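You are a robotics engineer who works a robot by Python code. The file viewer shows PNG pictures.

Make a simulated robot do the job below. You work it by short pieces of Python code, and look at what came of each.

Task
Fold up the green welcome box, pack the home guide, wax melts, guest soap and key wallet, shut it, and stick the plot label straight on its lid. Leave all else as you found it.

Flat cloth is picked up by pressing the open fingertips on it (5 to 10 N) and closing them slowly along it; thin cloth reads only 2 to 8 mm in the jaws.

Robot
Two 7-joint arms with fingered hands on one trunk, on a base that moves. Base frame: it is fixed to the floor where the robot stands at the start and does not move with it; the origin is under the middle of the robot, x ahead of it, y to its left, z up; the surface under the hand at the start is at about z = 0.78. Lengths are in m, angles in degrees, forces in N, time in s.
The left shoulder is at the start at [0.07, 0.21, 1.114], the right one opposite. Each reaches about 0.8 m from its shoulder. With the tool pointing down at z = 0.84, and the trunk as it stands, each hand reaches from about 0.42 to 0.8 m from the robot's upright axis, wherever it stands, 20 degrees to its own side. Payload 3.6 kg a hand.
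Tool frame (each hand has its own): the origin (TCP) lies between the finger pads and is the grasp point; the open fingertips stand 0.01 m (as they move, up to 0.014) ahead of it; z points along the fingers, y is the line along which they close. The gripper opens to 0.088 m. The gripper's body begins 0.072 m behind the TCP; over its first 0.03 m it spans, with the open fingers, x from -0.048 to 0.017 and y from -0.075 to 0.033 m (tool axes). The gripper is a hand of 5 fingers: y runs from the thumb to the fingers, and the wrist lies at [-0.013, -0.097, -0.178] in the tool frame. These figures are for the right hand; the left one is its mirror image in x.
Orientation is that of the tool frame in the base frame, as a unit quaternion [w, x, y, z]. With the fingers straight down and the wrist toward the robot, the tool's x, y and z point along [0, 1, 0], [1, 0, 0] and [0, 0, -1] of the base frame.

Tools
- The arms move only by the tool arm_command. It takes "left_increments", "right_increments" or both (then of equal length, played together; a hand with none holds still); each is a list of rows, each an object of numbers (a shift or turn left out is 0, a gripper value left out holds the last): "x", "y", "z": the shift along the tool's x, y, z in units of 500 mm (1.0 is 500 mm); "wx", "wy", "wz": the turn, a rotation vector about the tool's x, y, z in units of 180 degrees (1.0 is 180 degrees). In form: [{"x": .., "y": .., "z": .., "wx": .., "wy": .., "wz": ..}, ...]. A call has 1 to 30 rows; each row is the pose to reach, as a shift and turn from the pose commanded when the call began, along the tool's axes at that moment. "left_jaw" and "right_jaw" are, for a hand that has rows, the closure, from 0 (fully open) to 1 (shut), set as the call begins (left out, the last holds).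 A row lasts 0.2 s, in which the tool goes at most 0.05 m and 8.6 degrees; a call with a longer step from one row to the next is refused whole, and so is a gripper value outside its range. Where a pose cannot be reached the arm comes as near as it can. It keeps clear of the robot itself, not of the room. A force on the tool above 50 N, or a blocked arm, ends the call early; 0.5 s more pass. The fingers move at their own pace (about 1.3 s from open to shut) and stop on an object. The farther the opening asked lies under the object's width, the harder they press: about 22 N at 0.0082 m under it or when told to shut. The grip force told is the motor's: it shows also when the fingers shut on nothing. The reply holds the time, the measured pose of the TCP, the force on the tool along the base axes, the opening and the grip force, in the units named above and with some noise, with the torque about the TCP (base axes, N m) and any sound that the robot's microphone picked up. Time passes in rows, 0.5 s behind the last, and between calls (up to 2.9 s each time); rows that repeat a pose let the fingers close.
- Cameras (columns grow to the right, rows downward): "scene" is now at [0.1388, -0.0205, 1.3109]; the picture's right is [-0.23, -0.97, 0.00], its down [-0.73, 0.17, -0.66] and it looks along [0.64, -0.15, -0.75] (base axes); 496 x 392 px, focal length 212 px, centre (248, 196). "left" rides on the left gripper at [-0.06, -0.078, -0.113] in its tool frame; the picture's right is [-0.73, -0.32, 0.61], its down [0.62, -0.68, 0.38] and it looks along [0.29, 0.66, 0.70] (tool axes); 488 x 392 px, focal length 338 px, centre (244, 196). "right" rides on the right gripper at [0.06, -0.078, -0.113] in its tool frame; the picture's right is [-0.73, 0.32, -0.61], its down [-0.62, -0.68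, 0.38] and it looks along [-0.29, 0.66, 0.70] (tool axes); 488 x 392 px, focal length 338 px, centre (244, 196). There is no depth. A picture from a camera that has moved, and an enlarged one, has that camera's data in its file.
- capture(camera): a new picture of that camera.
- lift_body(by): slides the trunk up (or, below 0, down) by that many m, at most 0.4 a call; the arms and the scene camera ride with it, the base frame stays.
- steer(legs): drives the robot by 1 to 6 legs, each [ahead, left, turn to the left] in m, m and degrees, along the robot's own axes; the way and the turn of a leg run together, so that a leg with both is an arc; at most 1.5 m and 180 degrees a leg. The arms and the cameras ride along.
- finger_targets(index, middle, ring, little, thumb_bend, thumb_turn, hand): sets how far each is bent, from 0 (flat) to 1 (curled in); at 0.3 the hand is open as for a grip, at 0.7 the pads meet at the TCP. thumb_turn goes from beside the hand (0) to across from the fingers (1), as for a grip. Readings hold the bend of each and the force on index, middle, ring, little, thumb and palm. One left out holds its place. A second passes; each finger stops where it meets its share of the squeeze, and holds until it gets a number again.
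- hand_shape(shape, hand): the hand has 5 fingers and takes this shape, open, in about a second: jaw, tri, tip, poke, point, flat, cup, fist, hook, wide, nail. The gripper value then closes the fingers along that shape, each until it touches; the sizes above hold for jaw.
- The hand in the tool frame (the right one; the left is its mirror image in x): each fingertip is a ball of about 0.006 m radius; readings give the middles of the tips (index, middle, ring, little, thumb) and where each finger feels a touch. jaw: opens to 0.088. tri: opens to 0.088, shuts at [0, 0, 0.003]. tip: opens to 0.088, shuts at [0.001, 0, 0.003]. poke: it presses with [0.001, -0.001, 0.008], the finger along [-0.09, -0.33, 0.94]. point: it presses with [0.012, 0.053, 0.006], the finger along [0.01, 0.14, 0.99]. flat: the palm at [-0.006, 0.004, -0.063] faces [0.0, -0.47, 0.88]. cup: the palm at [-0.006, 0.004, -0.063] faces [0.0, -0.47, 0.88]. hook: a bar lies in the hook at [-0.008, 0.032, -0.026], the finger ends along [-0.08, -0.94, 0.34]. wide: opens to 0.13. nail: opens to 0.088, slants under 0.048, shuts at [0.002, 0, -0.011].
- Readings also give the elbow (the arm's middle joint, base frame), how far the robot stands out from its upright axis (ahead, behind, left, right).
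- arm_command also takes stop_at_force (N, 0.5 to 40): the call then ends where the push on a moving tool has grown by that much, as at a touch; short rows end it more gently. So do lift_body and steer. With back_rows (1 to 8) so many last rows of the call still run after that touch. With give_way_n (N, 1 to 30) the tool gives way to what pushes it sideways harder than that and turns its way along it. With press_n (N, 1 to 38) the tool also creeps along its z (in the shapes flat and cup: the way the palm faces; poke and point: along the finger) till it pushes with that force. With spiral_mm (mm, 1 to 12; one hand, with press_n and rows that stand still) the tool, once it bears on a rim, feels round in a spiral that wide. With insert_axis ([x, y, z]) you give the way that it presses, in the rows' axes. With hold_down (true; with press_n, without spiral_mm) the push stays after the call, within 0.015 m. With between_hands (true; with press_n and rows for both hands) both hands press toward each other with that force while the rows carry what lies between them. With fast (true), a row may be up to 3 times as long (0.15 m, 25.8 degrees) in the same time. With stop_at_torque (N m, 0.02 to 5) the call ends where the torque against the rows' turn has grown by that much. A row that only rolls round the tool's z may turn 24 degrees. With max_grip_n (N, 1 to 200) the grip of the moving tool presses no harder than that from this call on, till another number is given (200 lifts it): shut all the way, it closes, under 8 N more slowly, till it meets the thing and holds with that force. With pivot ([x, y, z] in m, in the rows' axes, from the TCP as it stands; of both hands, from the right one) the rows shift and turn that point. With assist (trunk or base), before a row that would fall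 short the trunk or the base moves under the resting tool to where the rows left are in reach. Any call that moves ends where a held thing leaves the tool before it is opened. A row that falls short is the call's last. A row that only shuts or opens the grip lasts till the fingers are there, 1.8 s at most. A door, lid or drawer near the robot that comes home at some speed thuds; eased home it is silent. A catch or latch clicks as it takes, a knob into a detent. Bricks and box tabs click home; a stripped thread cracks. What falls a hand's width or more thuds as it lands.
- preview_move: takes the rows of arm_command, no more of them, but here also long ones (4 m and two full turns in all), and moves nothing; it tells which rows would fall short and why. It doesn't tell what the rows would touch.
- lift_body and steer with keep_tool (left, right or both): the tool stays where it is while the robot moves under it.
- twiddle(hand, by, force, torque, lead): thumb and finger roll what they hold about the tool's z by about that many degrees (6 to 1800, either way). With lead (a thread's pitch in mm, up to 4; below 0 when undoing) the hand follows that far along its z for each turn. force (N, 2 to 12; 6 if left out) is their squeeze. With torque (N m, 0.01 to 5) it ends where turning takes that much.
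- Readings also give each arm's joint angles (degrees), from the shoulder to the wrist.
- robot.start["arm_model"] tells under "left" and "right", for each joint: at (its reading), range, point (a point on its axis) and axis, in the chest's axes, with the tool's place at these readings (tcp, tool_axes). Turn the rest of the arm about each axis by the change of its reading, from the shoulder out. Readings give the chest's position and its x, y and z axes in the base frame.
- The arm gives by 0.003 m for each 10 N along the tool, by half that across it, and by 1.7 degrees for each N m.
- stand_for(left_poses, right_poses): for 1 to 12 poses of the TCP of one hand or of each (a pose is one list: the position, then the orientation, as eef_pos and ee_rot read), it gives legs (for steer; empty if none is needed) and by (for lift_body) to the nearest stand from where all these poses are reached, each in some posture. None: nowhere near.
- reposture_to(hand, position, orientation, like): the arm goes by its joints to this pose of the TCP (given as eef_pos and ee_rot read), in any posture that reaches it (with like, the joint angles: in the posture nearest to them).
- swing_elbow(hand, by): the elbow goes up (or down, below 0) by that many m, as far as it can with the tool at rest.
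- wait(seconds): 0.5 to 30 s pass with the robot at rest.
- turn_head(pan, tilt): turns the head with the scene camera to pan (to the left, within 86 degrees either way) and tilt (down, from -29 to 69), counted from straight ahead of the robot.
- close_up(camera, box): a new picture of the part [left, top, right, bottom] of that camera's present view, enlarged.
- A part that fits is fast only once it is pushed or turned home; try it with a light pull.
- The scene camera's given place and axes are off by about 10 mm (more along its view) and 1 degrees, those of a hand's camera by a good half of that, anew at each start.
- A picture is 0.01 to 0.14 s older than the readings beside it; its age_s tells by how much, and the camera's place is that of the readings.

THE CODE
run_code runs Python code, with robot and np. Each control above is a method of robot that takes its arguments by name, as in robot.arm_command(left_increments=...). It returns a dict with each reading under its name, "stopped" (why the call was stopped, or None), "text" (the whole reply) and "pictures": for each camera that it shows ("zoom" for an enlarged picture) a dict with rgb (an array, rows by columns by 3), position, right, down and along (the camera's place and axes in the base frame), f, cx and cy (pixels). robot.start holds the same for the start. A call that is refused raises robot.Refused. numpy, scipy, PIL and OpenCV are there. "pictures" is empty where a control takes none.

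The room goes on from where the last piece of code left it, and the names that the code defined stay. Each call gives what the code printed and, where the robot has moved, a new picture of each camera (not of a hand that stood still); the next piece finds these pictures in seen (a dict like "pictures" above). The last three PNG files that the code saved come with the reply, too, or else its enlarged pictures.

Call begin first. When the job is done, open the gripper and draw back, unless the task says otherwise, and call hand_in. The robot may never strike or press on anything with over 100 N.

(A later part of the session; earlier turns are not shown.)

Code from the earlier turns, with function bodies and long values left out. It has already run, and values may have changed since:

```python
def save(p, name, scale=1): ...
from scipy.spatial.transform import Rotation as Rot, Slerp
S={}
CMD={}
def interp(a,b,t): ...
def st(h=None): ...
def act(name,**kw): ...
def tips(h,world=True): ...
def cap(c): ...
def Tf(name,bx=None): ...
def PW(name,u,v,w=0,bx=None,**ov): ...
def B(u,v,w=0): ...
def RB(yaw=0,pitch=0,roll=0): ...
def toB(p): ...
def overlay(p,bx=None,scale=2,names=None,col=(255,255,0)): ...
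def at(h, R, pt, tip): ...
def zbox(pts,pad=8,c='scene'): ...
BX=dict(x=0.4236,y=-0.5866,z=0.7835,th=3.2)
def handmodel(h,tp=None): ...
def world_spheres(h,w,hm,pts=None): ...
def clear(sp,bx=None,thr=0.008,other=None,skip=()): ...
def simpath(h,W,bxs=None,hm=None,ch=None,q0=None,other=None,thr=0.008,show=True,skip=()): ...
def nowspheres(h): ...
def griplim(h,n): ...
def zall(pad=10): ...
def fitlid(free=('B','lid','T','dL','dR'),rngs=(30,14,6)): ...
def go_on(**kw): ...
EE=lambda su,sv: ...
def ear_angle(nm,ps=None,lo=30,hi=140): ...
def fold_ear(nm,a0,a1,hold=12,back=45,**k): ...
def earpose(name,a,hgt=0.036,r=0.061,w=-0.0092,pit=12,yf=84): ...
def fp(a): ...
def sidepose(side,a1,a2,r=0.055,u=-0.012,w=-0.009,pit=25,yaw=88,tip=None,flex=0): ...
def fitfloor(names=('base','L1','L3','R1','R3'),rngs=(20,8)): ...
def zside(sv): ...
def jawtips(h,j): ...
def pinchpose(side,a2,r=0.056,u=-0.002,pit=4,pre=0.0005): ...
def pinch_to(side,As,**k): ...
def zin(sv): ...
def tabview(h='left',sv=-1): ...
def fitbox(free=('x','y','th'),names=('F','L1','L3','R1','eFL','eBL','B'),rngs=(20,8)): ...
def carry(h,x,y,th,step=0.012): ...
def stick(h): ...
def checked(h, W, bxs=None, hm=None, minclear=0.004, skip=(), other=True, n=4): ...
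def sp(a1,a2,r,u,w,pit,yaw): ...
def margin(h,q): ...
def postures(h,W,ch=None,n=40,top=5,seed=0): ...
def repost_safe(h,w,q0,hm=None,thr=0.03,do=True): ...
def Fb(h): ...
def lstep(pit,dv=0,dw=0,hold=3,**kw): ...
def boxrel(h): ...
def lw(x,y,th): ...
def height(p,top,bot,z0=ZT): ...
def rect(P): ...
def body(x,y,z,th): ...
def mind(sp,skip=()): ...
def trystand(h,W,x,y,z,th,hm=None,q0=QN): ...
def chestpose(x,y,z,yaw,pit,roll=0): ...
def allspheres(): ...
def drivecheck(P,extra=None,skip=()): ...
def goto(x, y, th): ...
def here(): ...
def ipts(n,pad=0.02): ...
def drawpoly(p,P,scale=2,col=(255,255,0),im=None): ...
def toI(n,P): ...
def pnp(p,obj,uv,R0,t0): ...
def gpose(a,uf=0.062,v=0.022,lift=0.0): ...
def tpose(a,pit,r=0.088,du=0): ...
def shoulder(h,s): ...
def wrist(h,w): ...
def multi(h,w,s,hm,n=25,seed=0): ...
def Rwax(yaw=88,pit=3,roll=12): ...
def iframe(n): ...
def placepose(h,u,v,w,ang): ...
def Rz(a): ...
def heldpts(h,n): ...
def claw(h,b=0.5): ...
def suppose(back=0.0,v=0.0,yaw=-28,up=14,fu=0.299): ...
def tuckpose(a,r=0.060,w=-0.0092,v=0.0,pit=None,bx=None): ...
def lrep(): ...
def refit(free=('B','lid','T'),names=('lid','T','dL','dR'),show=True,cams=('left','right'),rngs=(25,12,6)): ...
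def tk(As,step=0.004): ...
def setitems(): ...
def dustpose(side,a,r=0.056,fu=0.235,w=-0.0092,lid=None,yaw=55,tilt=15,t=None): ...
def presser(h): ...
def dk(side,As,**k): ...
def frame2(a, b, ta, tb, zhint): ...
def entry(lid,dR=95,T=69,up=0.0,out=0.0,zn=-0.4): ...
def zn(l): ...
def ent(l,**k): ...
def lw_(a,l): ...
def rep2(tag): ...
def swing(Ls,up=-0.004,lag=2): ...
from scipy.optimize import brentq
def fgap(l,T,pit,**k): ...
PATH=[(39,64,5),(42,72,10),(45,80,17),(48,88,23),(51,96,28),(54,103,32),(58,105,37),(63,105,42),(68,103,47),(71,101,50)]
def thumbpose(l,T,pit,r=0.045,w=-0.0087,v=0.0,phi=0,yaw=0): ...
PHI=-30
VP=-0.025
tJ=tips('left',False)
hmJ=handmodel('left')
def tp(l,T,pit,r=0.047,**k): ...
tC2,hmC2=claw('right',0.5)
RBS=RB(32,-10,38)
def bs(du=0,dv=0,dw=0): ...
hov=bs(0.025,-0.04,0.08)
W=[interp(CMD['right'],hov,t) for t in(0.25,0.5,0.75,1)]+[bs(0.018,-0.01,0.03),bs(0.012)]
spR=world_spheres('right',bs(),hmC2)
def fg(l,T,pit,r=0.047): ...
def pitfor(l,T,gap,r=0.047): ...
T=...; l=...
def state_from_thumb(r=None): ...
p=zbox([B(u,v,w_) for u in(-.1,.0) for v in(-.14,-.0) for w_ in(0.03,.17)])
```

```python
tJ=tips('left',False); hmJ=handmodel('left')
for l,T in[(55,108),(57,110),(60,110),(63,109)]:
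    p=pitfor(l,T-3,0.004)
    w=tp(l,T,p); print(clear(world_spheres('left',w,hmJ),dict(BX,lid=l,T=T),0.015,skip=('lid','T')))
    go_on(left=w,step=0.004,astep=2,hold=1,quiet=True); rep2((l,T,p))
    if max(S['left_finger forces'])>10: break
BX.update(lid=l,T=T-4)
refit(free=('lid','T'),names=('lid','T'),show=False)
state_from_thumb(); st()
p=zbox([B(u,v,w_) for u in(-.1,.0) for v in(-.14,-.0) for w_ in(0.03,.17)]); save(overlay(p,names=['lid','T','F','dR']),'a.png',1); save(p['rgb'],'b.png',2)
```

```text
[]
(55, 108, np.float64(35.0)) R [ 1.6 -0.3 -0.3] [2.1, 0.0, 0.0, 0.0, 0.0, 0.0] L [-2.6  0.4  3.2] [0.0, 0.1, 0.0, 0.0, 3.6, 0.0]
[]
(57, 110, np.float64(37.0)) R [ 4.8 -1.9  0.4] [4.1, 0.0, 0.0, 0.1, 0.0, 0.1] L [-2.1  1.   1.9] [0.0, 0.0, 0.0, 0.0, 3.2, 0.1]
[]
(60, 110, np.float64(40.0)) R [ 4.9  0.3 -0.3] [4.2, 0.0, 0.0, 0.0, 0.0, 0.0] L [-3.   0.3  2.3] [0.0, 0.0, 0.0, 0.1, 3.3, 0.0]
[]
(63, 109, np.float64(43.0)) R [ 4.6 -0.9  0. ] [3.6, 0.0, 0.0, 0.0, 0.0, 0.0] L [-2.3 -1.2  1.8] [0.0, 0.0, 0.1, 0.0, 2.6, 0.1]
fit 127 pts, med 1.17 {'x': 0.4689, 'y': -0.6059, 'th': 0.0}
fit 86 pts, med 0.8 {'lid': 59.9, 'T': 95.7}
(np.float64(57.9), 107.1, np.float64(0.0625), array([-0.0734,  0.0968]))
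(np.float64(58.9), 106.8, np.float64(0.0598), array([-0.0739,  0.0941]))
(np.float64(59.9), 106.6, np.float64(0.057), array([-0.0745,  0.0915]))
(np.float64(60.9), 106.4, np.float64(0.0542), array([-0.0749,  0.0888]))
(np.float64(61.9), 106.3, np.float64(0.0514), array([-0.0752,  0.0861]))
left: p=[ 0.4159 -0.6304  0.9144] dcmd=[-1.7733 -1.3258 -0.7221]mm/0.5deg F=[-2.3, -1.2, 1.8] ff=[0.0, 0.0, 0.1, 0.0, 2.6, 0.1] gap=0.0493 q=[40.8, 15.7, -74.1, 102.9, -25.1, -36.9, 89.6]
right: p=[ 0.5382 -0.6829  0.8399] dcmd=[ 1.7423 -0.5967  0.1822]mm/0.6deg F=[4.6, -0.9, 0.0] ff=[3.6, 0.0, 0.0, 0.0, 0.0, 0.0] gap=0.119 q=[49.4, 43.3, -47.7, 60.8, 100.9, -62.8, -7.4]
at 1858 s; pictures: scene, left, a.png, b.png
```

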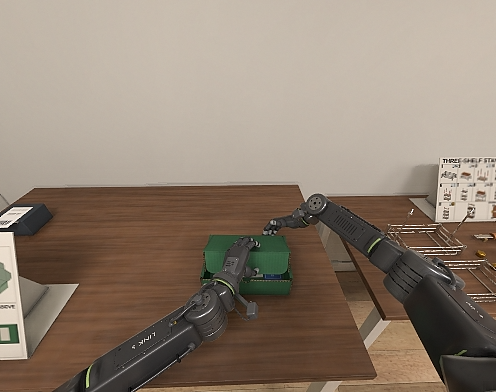

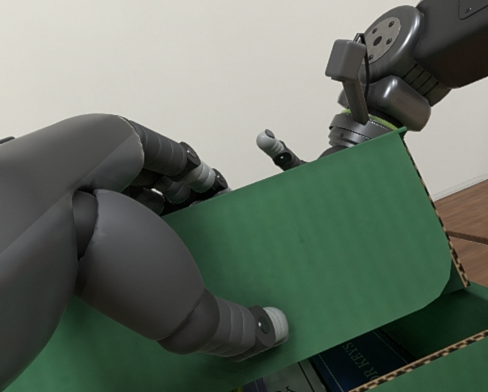

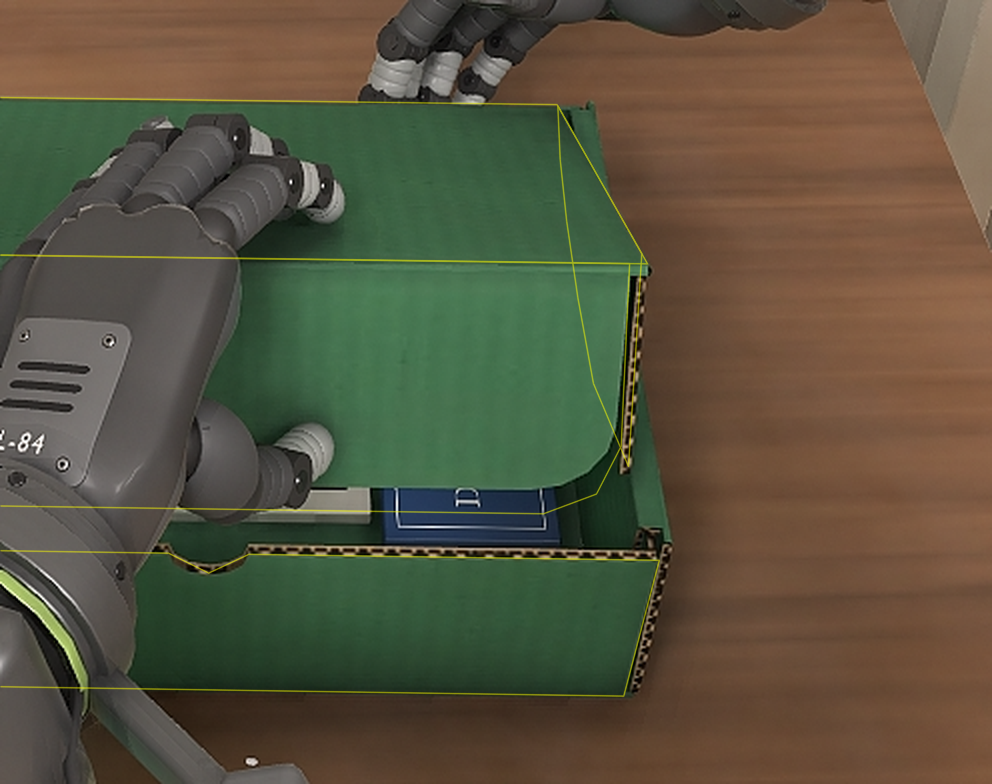

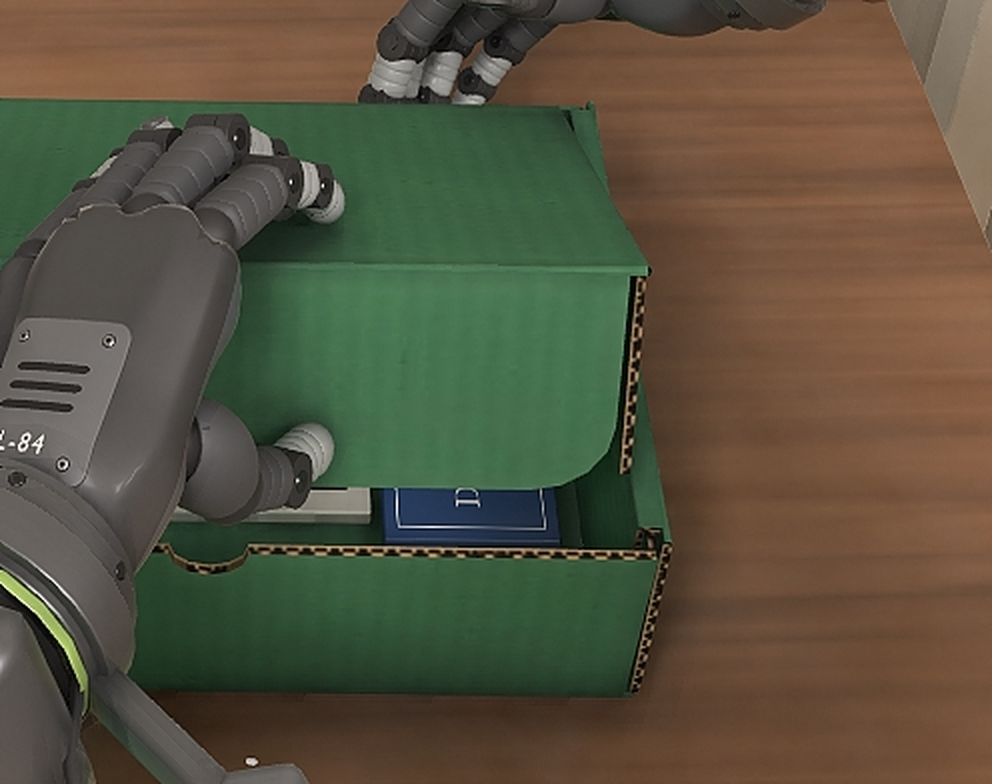

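```python
BX.update(lid=60.5,T=106.5,x=0.468,th=0.2)
tJ=tips('left',False); hmJ=handmodel('left')
for l,T,g in[(62.5,108,0.0),(64,108,-0.001),(66,107,-0.001),(68,106,-0.001),(70,104,-0.001)]:
    p=pitfor(l,T-2,g)
    w=tp(l,T,p); print(clear(world_spheres('left',w,hmJ),dict(BX,lid=l,T=T),0.015,skip=('lid','T')))
    go_on(left=w,step=0.003,astep=2,hold=1,quiet=True); rep2((l,T,p))
    if max(S['left_finger forces'])>8: break
BX.update(lid=l,T=T-2)
state_from_thumb(); st()
p=zbox([B(u,v,w_) for u in(-.1,.0) for v in(-.14,-.0) for w_ in(0.03,.17)]); save(overlay(p,names=['lid','T','F','dR']),'a.png',1); save(p['rgb'],'b.png',2)
p=zall(); save(p['rgb'],'c.png',2)
```

```text
[]
(62.5, 108, np.float64(36.0)) R [ 1.5 -0.7 -0.6] [1.7, 0.0, 0.0, 0.0, 0.0, 0.0] L [-1.2 -0.4  3.3] [0.0, 1.2, 0.1, 0.1, 1.9, 0.0]
[]
(64, 108, np.float64(36.0)) R [ 1.9 -0.7 -0.4] [1.9, 0.1, 0.1, 0.0, 0.0, 0.1] L [-0.4 -0.4  1.8] [0.0, 1.2, 0.0, 0.0, 2.4, 0.0]
[]
(66, 107, np.float64(38.0)) R [2.  0.9 0.1] [2.0, 0.0, 0.0, 0.0, 0.1, 0.0] L [-1.9  0.2  3.9] [0.1, 1.4, 0.1, 0.0, 2.1, 0.1]
['F/thumb2:15', 'F/thumbtip:12']
(68, 106, np.float64(40.0)) R [ 3.5 -0.5  0. ] [2.8, 0.0, 0.1, 0.1, 0.0, 0.0] L [-1.9 -0.2  1.7] [0.1, 1.3, 0.0, 0.0, 2.1, 0.0]
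['F/thumb2:9', 'F/thumbtip:6']
(70, 104, np.float64(42.5)) R [ 0.3 -0.6  0.6] [0.3, 0.1, 0.0, 0.1, 0.1, 0.0] L [-0.5 -0.2  1.2] [0.2, 1.0, 0.1, 0.0, 2.3, 0.0]
(np.float64(68.0), 104.7, np.float64(0.0551), array([-0.0771,  0.0696]))
(np.float64(69.0), 104.5, np.float64(0.0523), array([-0.0772,  0.0669]))
(np.float64(70.0), 104.3, np.float64(0.0495), array([-0.0773,  0.0642]))
(np.float64(71.0), 104.1, np.float64(0.0466), array([-0.0772,  0.0614]))
(np.float64(72.0), 103.9, np.float64(0.0438), array([-0.0771,  0.0586]))
left: p=[ 0.4111 -0.6296  0.8951] dcmd=[-0.0803 -1.1729 -1.4298]mm/0.5deg F=[-0.5, -0.2, 1.2] ff=[0.2, 1.0, 0.1, 0.0, 2.3, 0.0] gap=0.0511 q=[37.6, 15.7, -73.3, 101.8, -27.8, -35.1, 89.6]
right: p=[ 0.5375 -0.6836  0.839 ] dcmd=[ 1.0423 -1.2967 -0.7178]mm/0.4deg F=[0.3, -0.6, 0.6] ff=[0.3, 0.1, 0.0, 0.1, 0.1, 0.0] gap=0.1193 q=[49.3, 43.3, -47.7, 60.9, 101.0, -62.8, -7.4]
at 1865 s; pictures: scene, left, a.png, b.png, c.png
```

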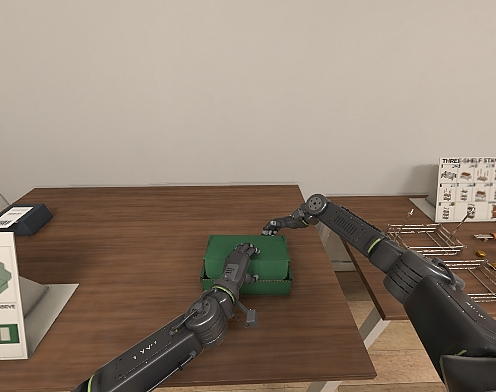

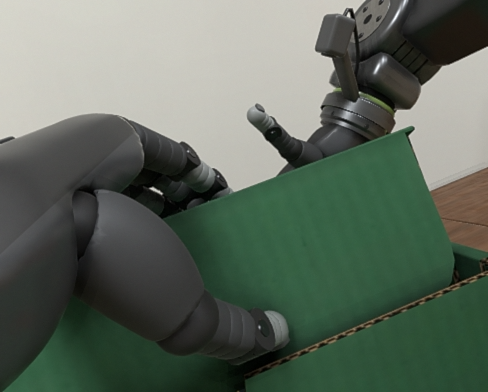

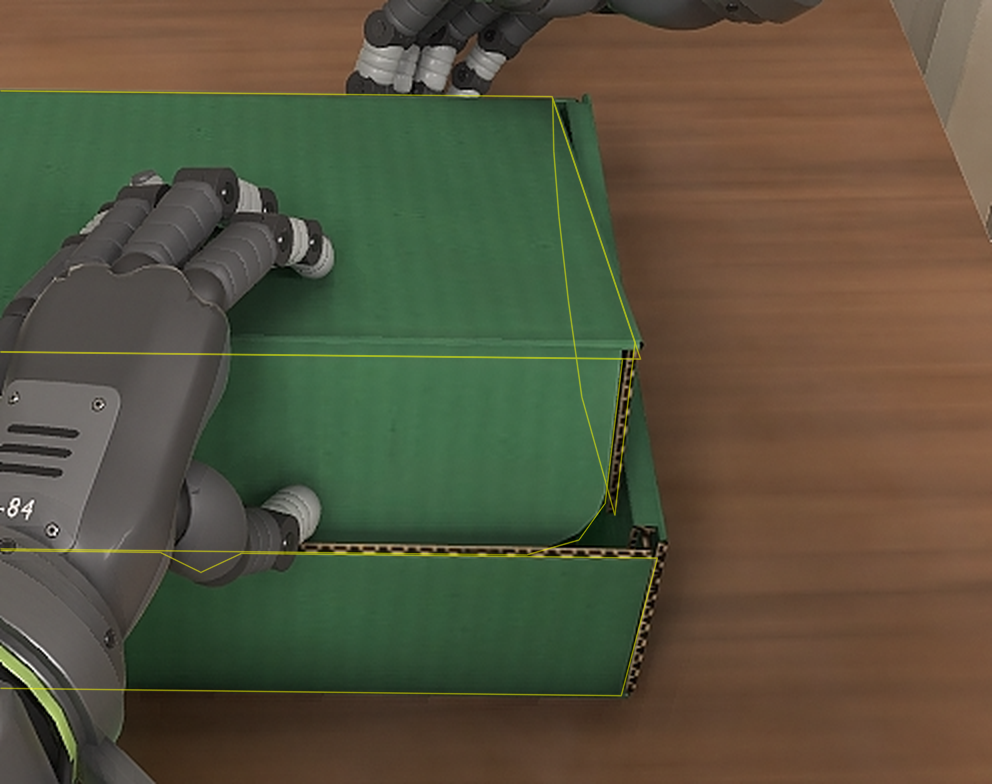

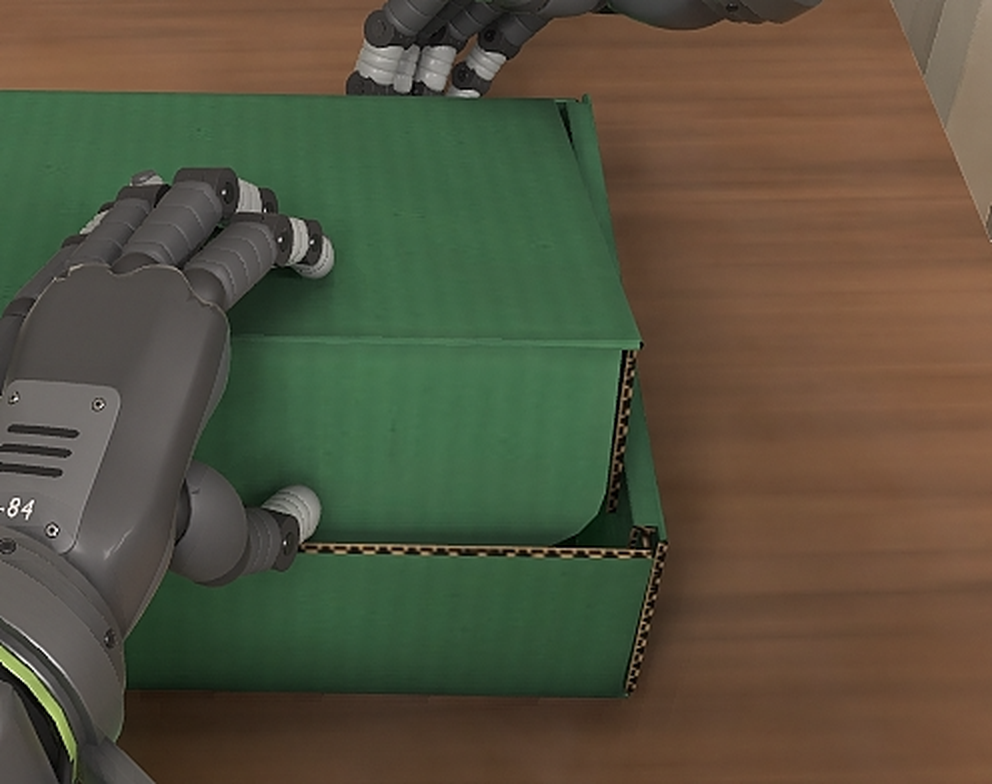

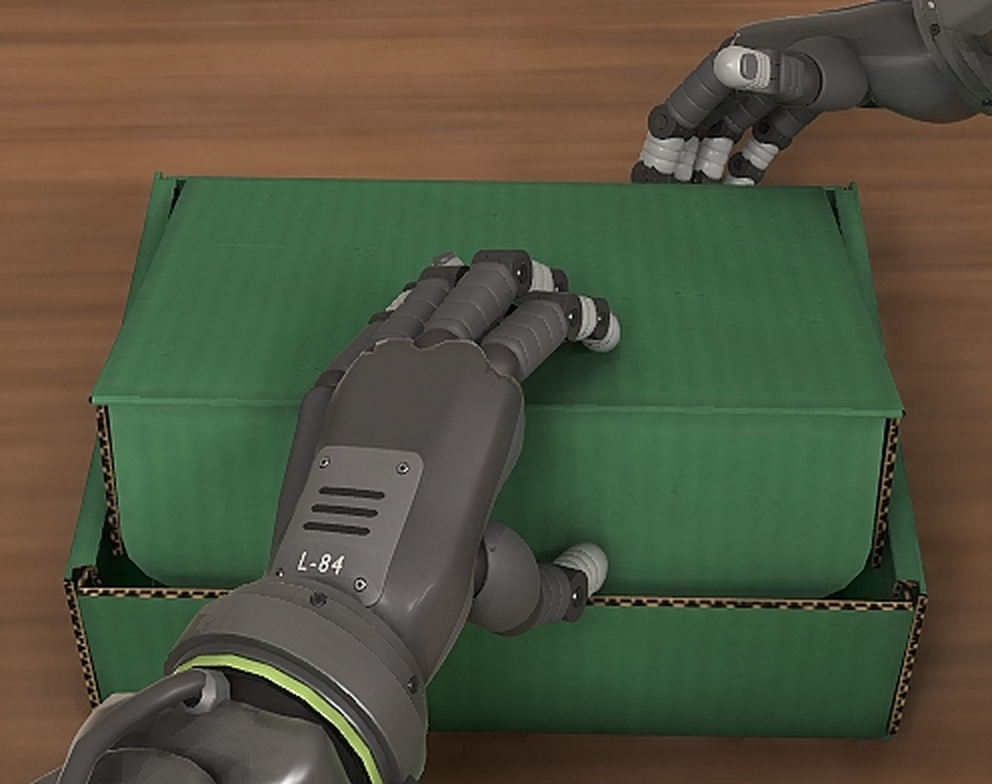

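```python
tJ=tips('left',False)
BX.update(lid=68.8,T=104)
R_,t_=Tf('lid'); Lf=(tips('left')[1]-t_)@R_; print(Lf)
def fp(l,pit,fu=None,phi=PHI,w=None):
    bx=dict(BX,lid=l,T=90)
    R=RB(0,pit)@Rot.from_euler('y',phi,degrees=True).as_matrix()
    return at('left',R,PW('lid',Lf[0] if fu is None else fu,Lf[1],Lf[2] if w is None else w,bx=bx),tJ[1])
print((fp(68.8,42.5)[0]-CMD['left'][0])*1000)
for l,p in[(69.5,36),(70.5,29),(72,23)]:
    w=fp(l,p); print(clear(world_spheres('left',w,hmJ),dict(BX,lid=l,T=96),0.008,skip=('lid',)))
    go_on(left=w,step=0.003,astep=2,hold=1,quiet=True); rep2((l,p))
BX.update(lid=72,T=96)
p=zall(); save(overlay(p,names=['lid','T','F']),'a.png',1)
```

```text
[ 0.2802 -0.0174 -0.0055]
[ 0.0045 -1.373  -1.5026]
['F/thumbtip:8', 'T/thumb2:4', 'T/thumbtip:-2']
  > stopped in row 5 (left hand): the held thing left the tool; the commanded pose is now the measured one
(69.5, 36) R [ 0.5 -0.2  0.9] [0.2, 0.0, 0.1, 0.0, 0.1, 0.1] L [-0.5 -0.2  0. ] [0.0, 1.0, 0.1, 0.1, 0.4, 0.0]
['T/thumbtip:4']
  > stopped in row 3 (left hand): the held thing left the tool; the commanded pose is now the measured one
(70.5, 29) R [-0.4  0.3  0. ] [0.2, 0.1, 0.0, 0.0, 0.0, 0.0] L [1.1 0.9 2.6] [0.0, 1.9, 0.6, 0.1, 0.0, 0.1]
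[]
(72, 23) R [ 0.6 -0.5 -0.8] [0.3, 0.0, 0.0, 0.0, 0.1, 0.1] L [ 0.8 -0.4  1.9] [0.1, 2.8, 0.1, 0.1, 0.1, 0.0]
at 1871 s; pictures: scene, left, a.png
```

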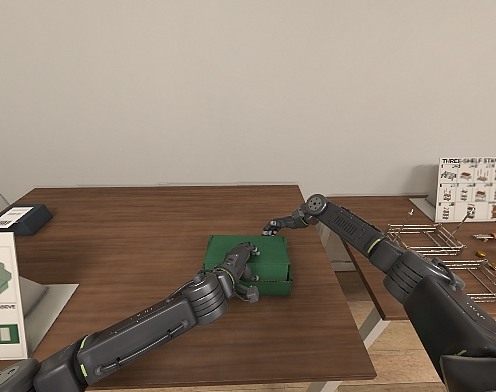

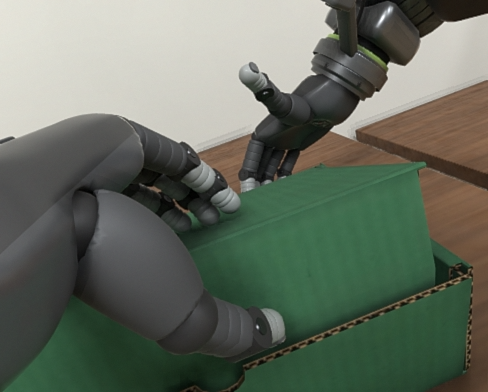

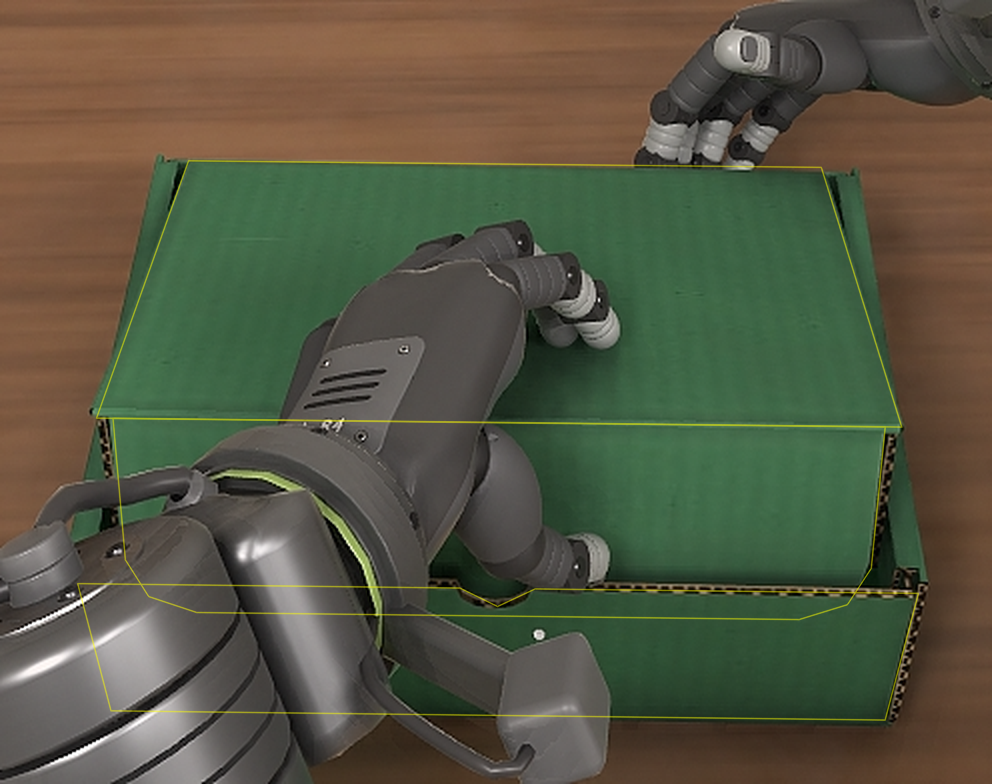

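```python
act('finger_targets',thumb_bend=0.2,hand='left'); act('wait',seconds=0.6)
print(S['left_bend'],tips('left',False)); hmJ=handmodel('left')
for l,p in[(75,22),(78,21),(81,20),(84,20),(86,20),(88,20)]:
    w=fp(l,p); c=clear(world_spheres('left',w,hmJ),dict(BX,lid=l,T=92),0.008,skip=('lid',))
    r=go_on(left=w,step=0.003,astep=2,hold=1,quiet=True); rep2((l,p,c))
    if max(S['left_finger forces'])>8: break
BX.update(lid=l,T=90)
p=zall(); save(overlay(p,names=['lid','F']),'a.png',1); save(p['rgb'],'b.png',2)
```

```text
[0.47, 0.45, 0.41, 0.3, 0.22, 0.99] [[-0.0051  0.0327  0.0041]
 [ 0.0094  0.0332  0.0034]
 [ 0.0218  0.0372  0.001 ]
 [ 0.0375  0.0475 -0.016 ]
 [ 0.0039 -0.0566 -0.0025]]
(75, 22, []) R [ 0.9 -0.4  0.6] [0.1, 0.1, 0.1, 0.0, 0.0, 0.0] L [ 1.8 -0.1  2.6] [0.1, 0.9, 1.8, 0.0, 0.1, 0.0]
(78, 21, []) R [ 0.6 -0.2  0. ] [0.2, 0.0, 0.1, 0.0, 0.0, 0.1] L [0.6 0.1 3.3] [0.0, 0.9, 1.9, 0.0, 0.0, 0.0]
(81, 20, []) R [-0.5  0.  -0.4] [0.3, 0.1, 0.1, 0.1, 0.1, 0.0] L [-0.4 -0.4  3. ] [0.0, 0.0, 2.3, 0.1, 0.0, 0.0]
(84, 20, []) R [0.4 0.2 0.2] [0.2, 0.1, 0.0, 0.0, 0.1, 0.0] L [ 1.3 -0.2  1.9] [0.0, 0.1, 2.2, 0.0, 0.0, 0.0]
(86, 20, []) R [0.2 0.2 0.2] [0.2, 0.0, 0.0, 0.1, 0.0, 0.1] L [-0.4  0.8  2.8] [0.0, 0.2, 1.9, 0.0, 0.0, 0.0]
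(88, 20, []) R [-0.7  0.  -0.7] [0.2, 0.0, 0.0, 0.0, 0.0, 0.1] L [-0.8  0.5  2.5] [0.0, 0.1, 2.2, 0.1, 0.0, 0.0]
at 1881 s; pictures: scene, left, a.png, b.png
```

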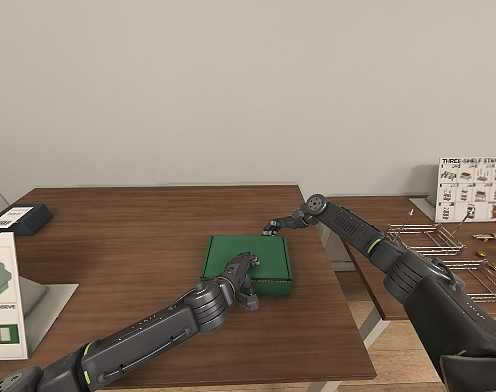

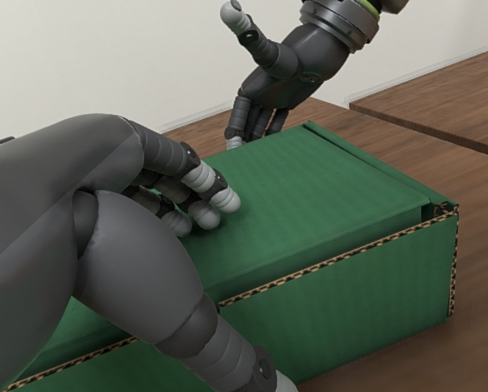

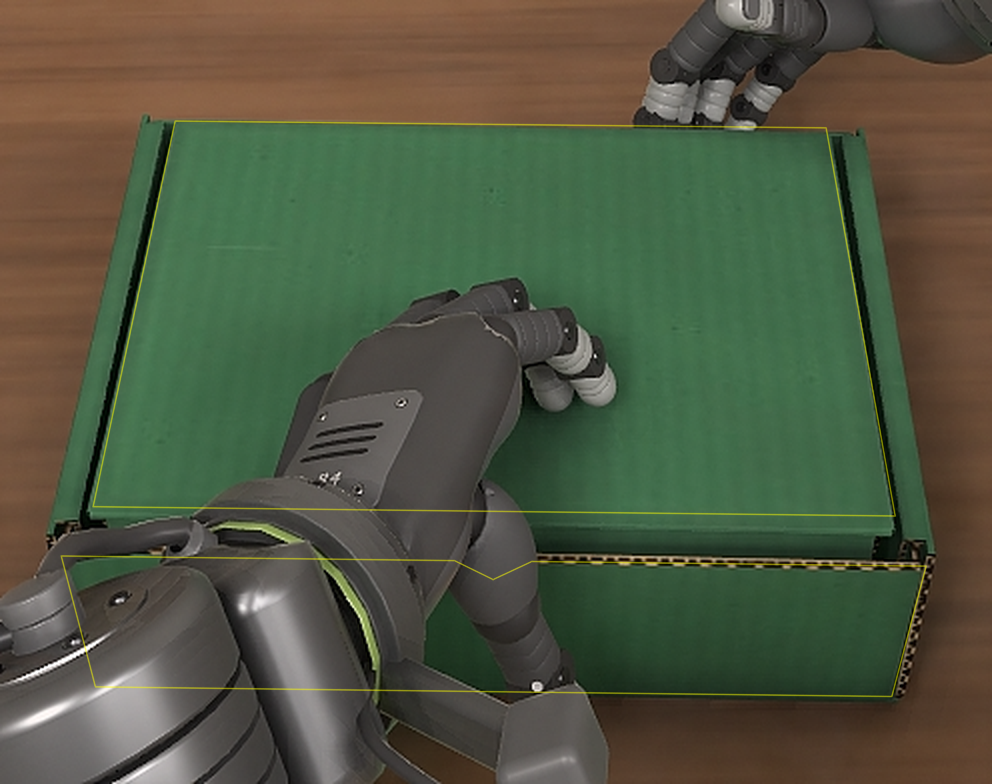

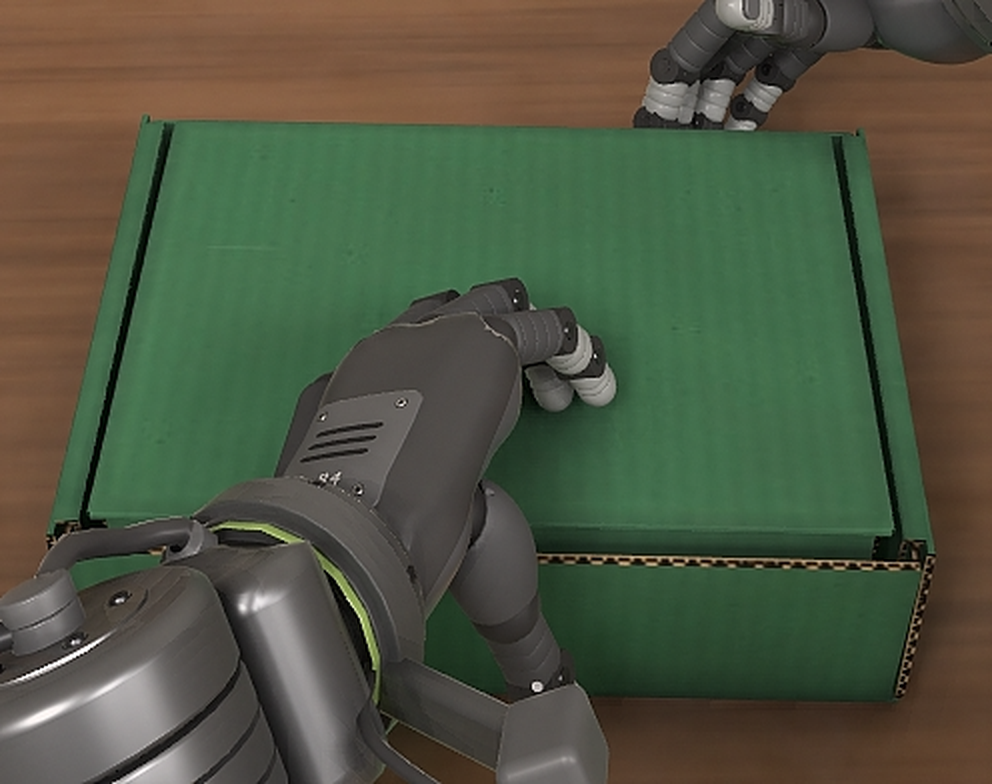

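```python
for l in [89,90,91,92,93,94,95]:
    w=fp(l,20)
    r=go_on(left=w,step=0.002,astep=2,hold=2,quiet=True); rep2((l,np.round(toB(tips('left')[2]),4)))
    if sum(S['left_finger forces'])>6: break
BX.update(lid=91,T=90)
p=zall(); save(p['rgb'],'b.png',2)
```

```text
(89, array([-0.0343, -0.0074,  0.0855])) R [ 0.3 -0.   0.7] [0.2, 0.1, 0.0, 0.0, 0.0, 0.0] L [1.2 0.1 0.7] [0.0, 0.0, 2.2, 0.1, 0.0, 0.0]
(90, array([-0.0364, -0.0063,  0.0826])) R [ 0.9 -0.5 -0.3] [0.2, 0.0, 0.0, 0.0, 0.0, 0.1] L [ 0.7 -0.3  1.5] [0.1, 0.0, 2.3, 0.1, 0.0, 0.1]
(91, array([-0.037 , -0.0029,  0.0807])) R [-0.1 -0.1  0. ] [0.3, 0.0, 0.0, 0.1, 0.0, 0.0] L [-0.5 -0.6  1.6] [0.1, 0.0, 1.4, 0.0, 0.0, 0.1]
(92, array([-0.0369, -0.0066,  0.0819])) R [ 0.2  0.9 -0.4] [0.2, 0.0, 0.1, 0.0, 0.0, 0.0] L [ 0.9 -2.2  5.5] [0.0, 0.1, 5.5, 0.0, 0.1, 0.0]
(93, array([-0.0326, -0.0087,  0.0796])) R [1.  0.2 0.4] [1.0, 0.0, 0.0, 0.0, 0.0, 0.0] L [-0.7 -0.3  5.1] [0.0, 3.2, 1.8, 0.0, 0.0, 0.0]
(94, array([-0.0328, -0.008 ,  0.0807])) R [ 0.4  0.2 -0.5] [0.3, 0.0, 0.0, 0.1, 0.0, 0.1] L [0.  0.6 7.7] [0.0, 5.2, 2.1, 0.1, 0.1, 0.0]
at 1889 s; pictures: scene, left, b.png
```

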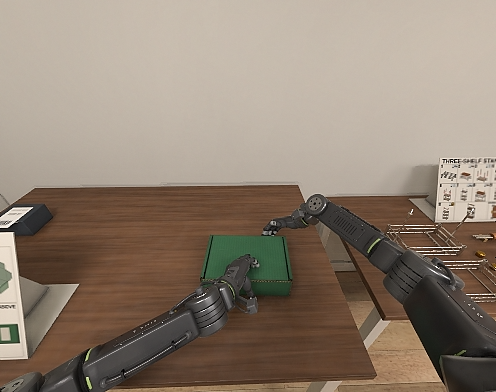

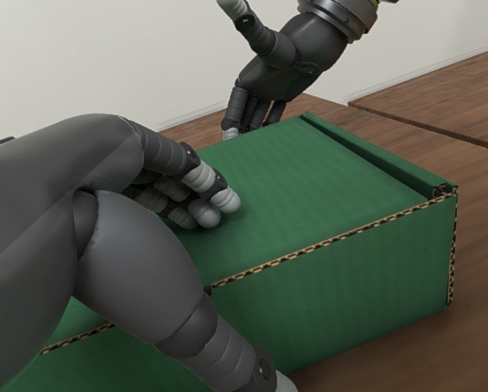

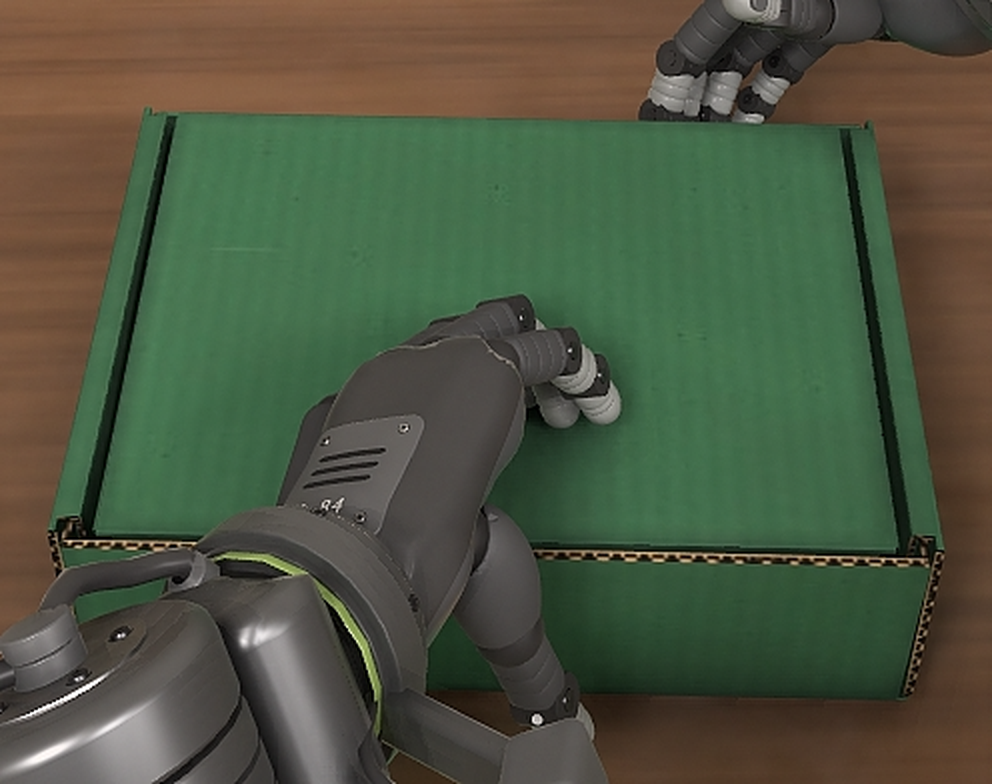

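```python
go_on(left=fp(93,20),step=0.002,hold=1,quiet=True)
W=[bs(0.012),bs(0.02,-0.01,0.03),bs(0.02,-0.05,0.09)]
go_on(right=W,step=0.02,hold=1)
for i in range(2):
    act('wait',seconds=30); rep2(i)
p=zall(); save(p['rgb'],'b.png',2)
```

```text
right: p=[ 0.5606 -0.7306  0.9291] dcmd=[ 0.7471  1.1698 -0.6178]mm/0.2deg F=[-0.5, 0.0, 1.0] ff=[0.0, 0.0, 0.0, 0.0, 0.0, 0.1] gap=0.1183 q=[59.1, 48.5, -47.6, 58.8, 104.6, -73.7, -6.9]
0 R [ 1.3  0.4 -0.2] [0.0, 0.0, 0.1, 0.0, 0.0, 0.0] L [0.4 0.4 3.1] [0.1, 3.1, 2.2, 0.0, 0.0, 0.0]
1 R [-0.2 -0.6  1. ] [0.1, 0.0, 0.0, 0.1, 0.0, 0.1] L [0.8 0.4 3.4] [0.0, 0.1, 4.8, 0.0, 0.1, 0.0]
at 1952 s; pictures: scene, right, b.png
```

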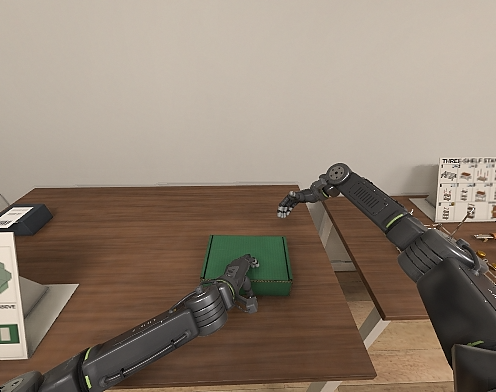

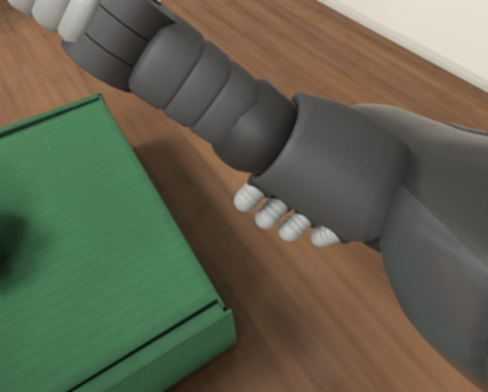

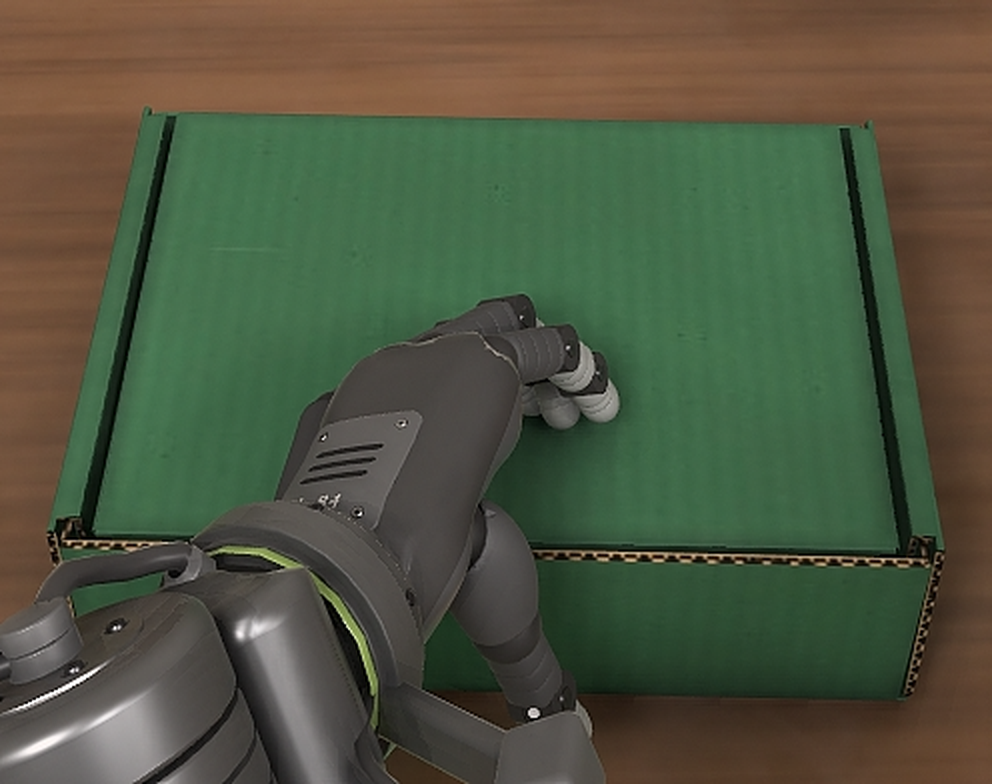

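```python
p0,R0=CMD['left']
for dz in(0.004,0.007,0.010,0.013,0.017,0.025):
    go_on(left=(p0+[0,0,dz],R0),step=0.002,hold=1,quiet=True); rep2(dz)
    
p=zall(); save(p['rgb'],'a.png',2); save(cap('left')['rgb'],'b.png',2)
```

```text
0.004 R [ 0.2 -0.3 -0.3] [0.0, 0.0, 0.0, 0.0, 0.0, 0.0] L [ 0.5  0.9 -0.4] [0.0, 0.1, 0.1, 0.0, 0.0, 0.0]
0.007 R [-0.1 -0.2  0.5] [0.0, 0.0, 0.1, 0.0, 0.0, 0.0] L [-0.6  0.5  0.4] [0.0, 0.0, 0.1, 0.0, 0.1, 0.1]
0.01 R [-0.5 -0.2 -0.3] [0.0, 0.0, 0.0, 0.0, 0.0, 0.0] L [-0.9  0.6  0.1] [0.1, 0.1, 0.0, 0.0, 0.1, 0.1]
0.013 R [-0.  -0.4  0.3] [0.0, 0.0, 0.0, 0.0, 0.0, 0.1] L [-0.4 -0.3 -0.4] [0.0, 0.0, 0.0, 0.0, 0.0, 0.0]
0.017 R [-0.4  0.   0.1] [0.0, 0.1, 0.0, 0.0, 0.0, 0.0] L [0.1 0.4 0.4] [0.0, 0.0, 0.0, 0.0, 0.0, 0.0]
0.025 R [-0.6  0.1  0.1] [0.0, 0.0, 0.0, 0.0, 0.1, 0.0] L [-1.  -0.3 -0.2] [0.1, 0.0, 0.0, 0.0, 0.0, 0.0]
at 1957 s; pictures: scene, left, a.png, b.png
```

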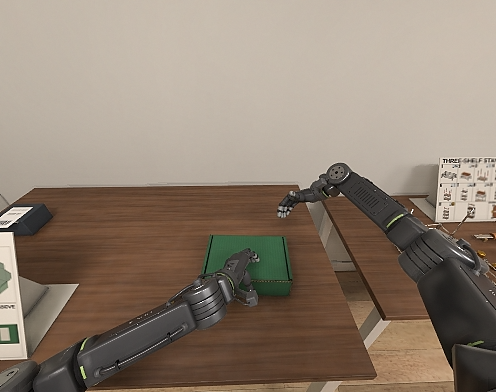

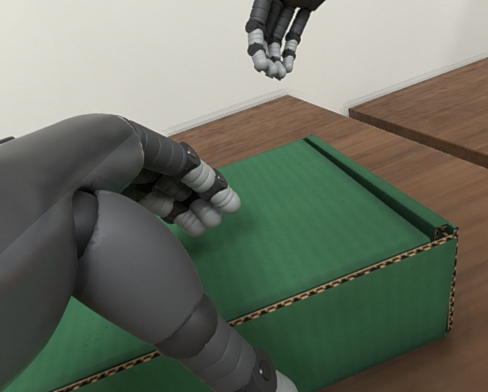

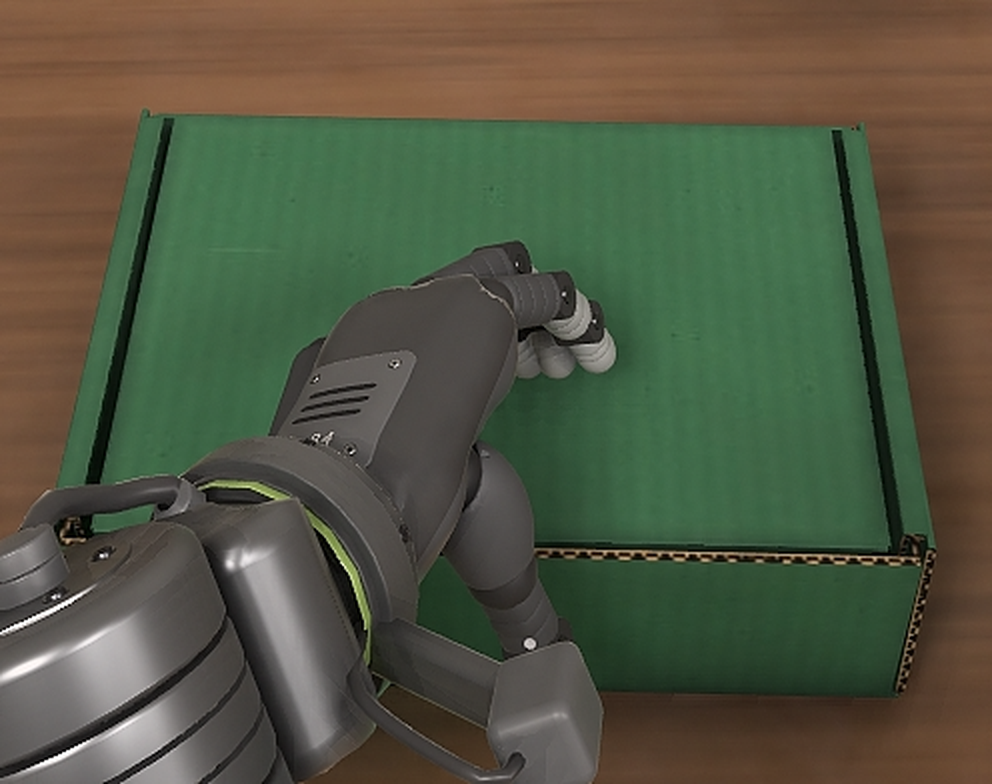

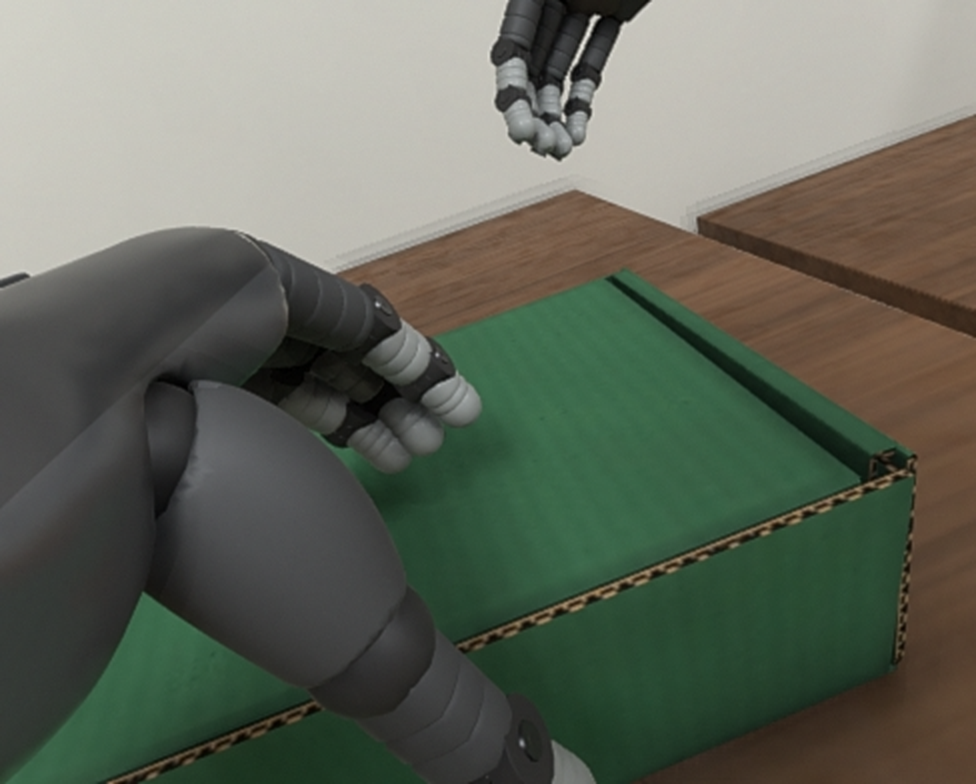

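```python
BX.update(lid=93,T=88)
p0,R0=CMD['left']
wl=chestpose(0.45,0.0,-0.05,-35,25)
W=[(p0+[-0.02,0.02,0.07],R0),wl]
simpath('left',W,thr=0.05)
checked('left',W,minclear=0.01)
go_on(left=W,step=0.03)
wr=chestpose(0.47,-0.28,-0.08,10,15)
W=[(CMD['right'][0]+[-0.02,-0.03,0.06],CMD['right'][1]),wr]
simpath('right',W,thr=0.05,other=nowspheres('left'))
checked('right',W,minclear=0.02)
go_on(right=W,step=0.03)
pa=zall(); save(pa['rgb'],'a.png',2)
act('wait',seconds=30)
pb=zall(); save(pb['rgb'],'b.png',2)
```

```text
0 [ 57  21 -76 116  16 -57  83] e=0 
1 [ 85  39 -69 134  46 -73  61] e=0 
left: p=[ 0.3261 -0.4905  1.1098] dcmd=[-0.3013 -0.0789 -0.7   ]mm/0.3deg F=[1.2, -0.7, -0.1] ff=[0.0, 0.0, 0.0, 0.1, 0.0, 0.1] gap=0.0736 q=[87.9, 40.5, -71.8, 135.2, 46.3, -71.4, 63.7]
0 [ 61  57 -47  68 108 -78  -1] e=0 
1 [ 61  82 -45 132  65 -64  43] e=0 
right: p=[ 0.4342 -0.7459  1.0824] dcmd=[-3.1083  1.594   1.2   ]mm/0.3deg F=[-0.5, -0.3, -0.2] ff=[0.0, 0.0, 0.0, 0.0, 0.0, 0.1] gap=0.1183 q=[67.8, 82.6, -50.8, 132.7, 65.0, -64.7, 44.1]
at 1992 s; pictures: scene, right, left, a.png, b.png
```

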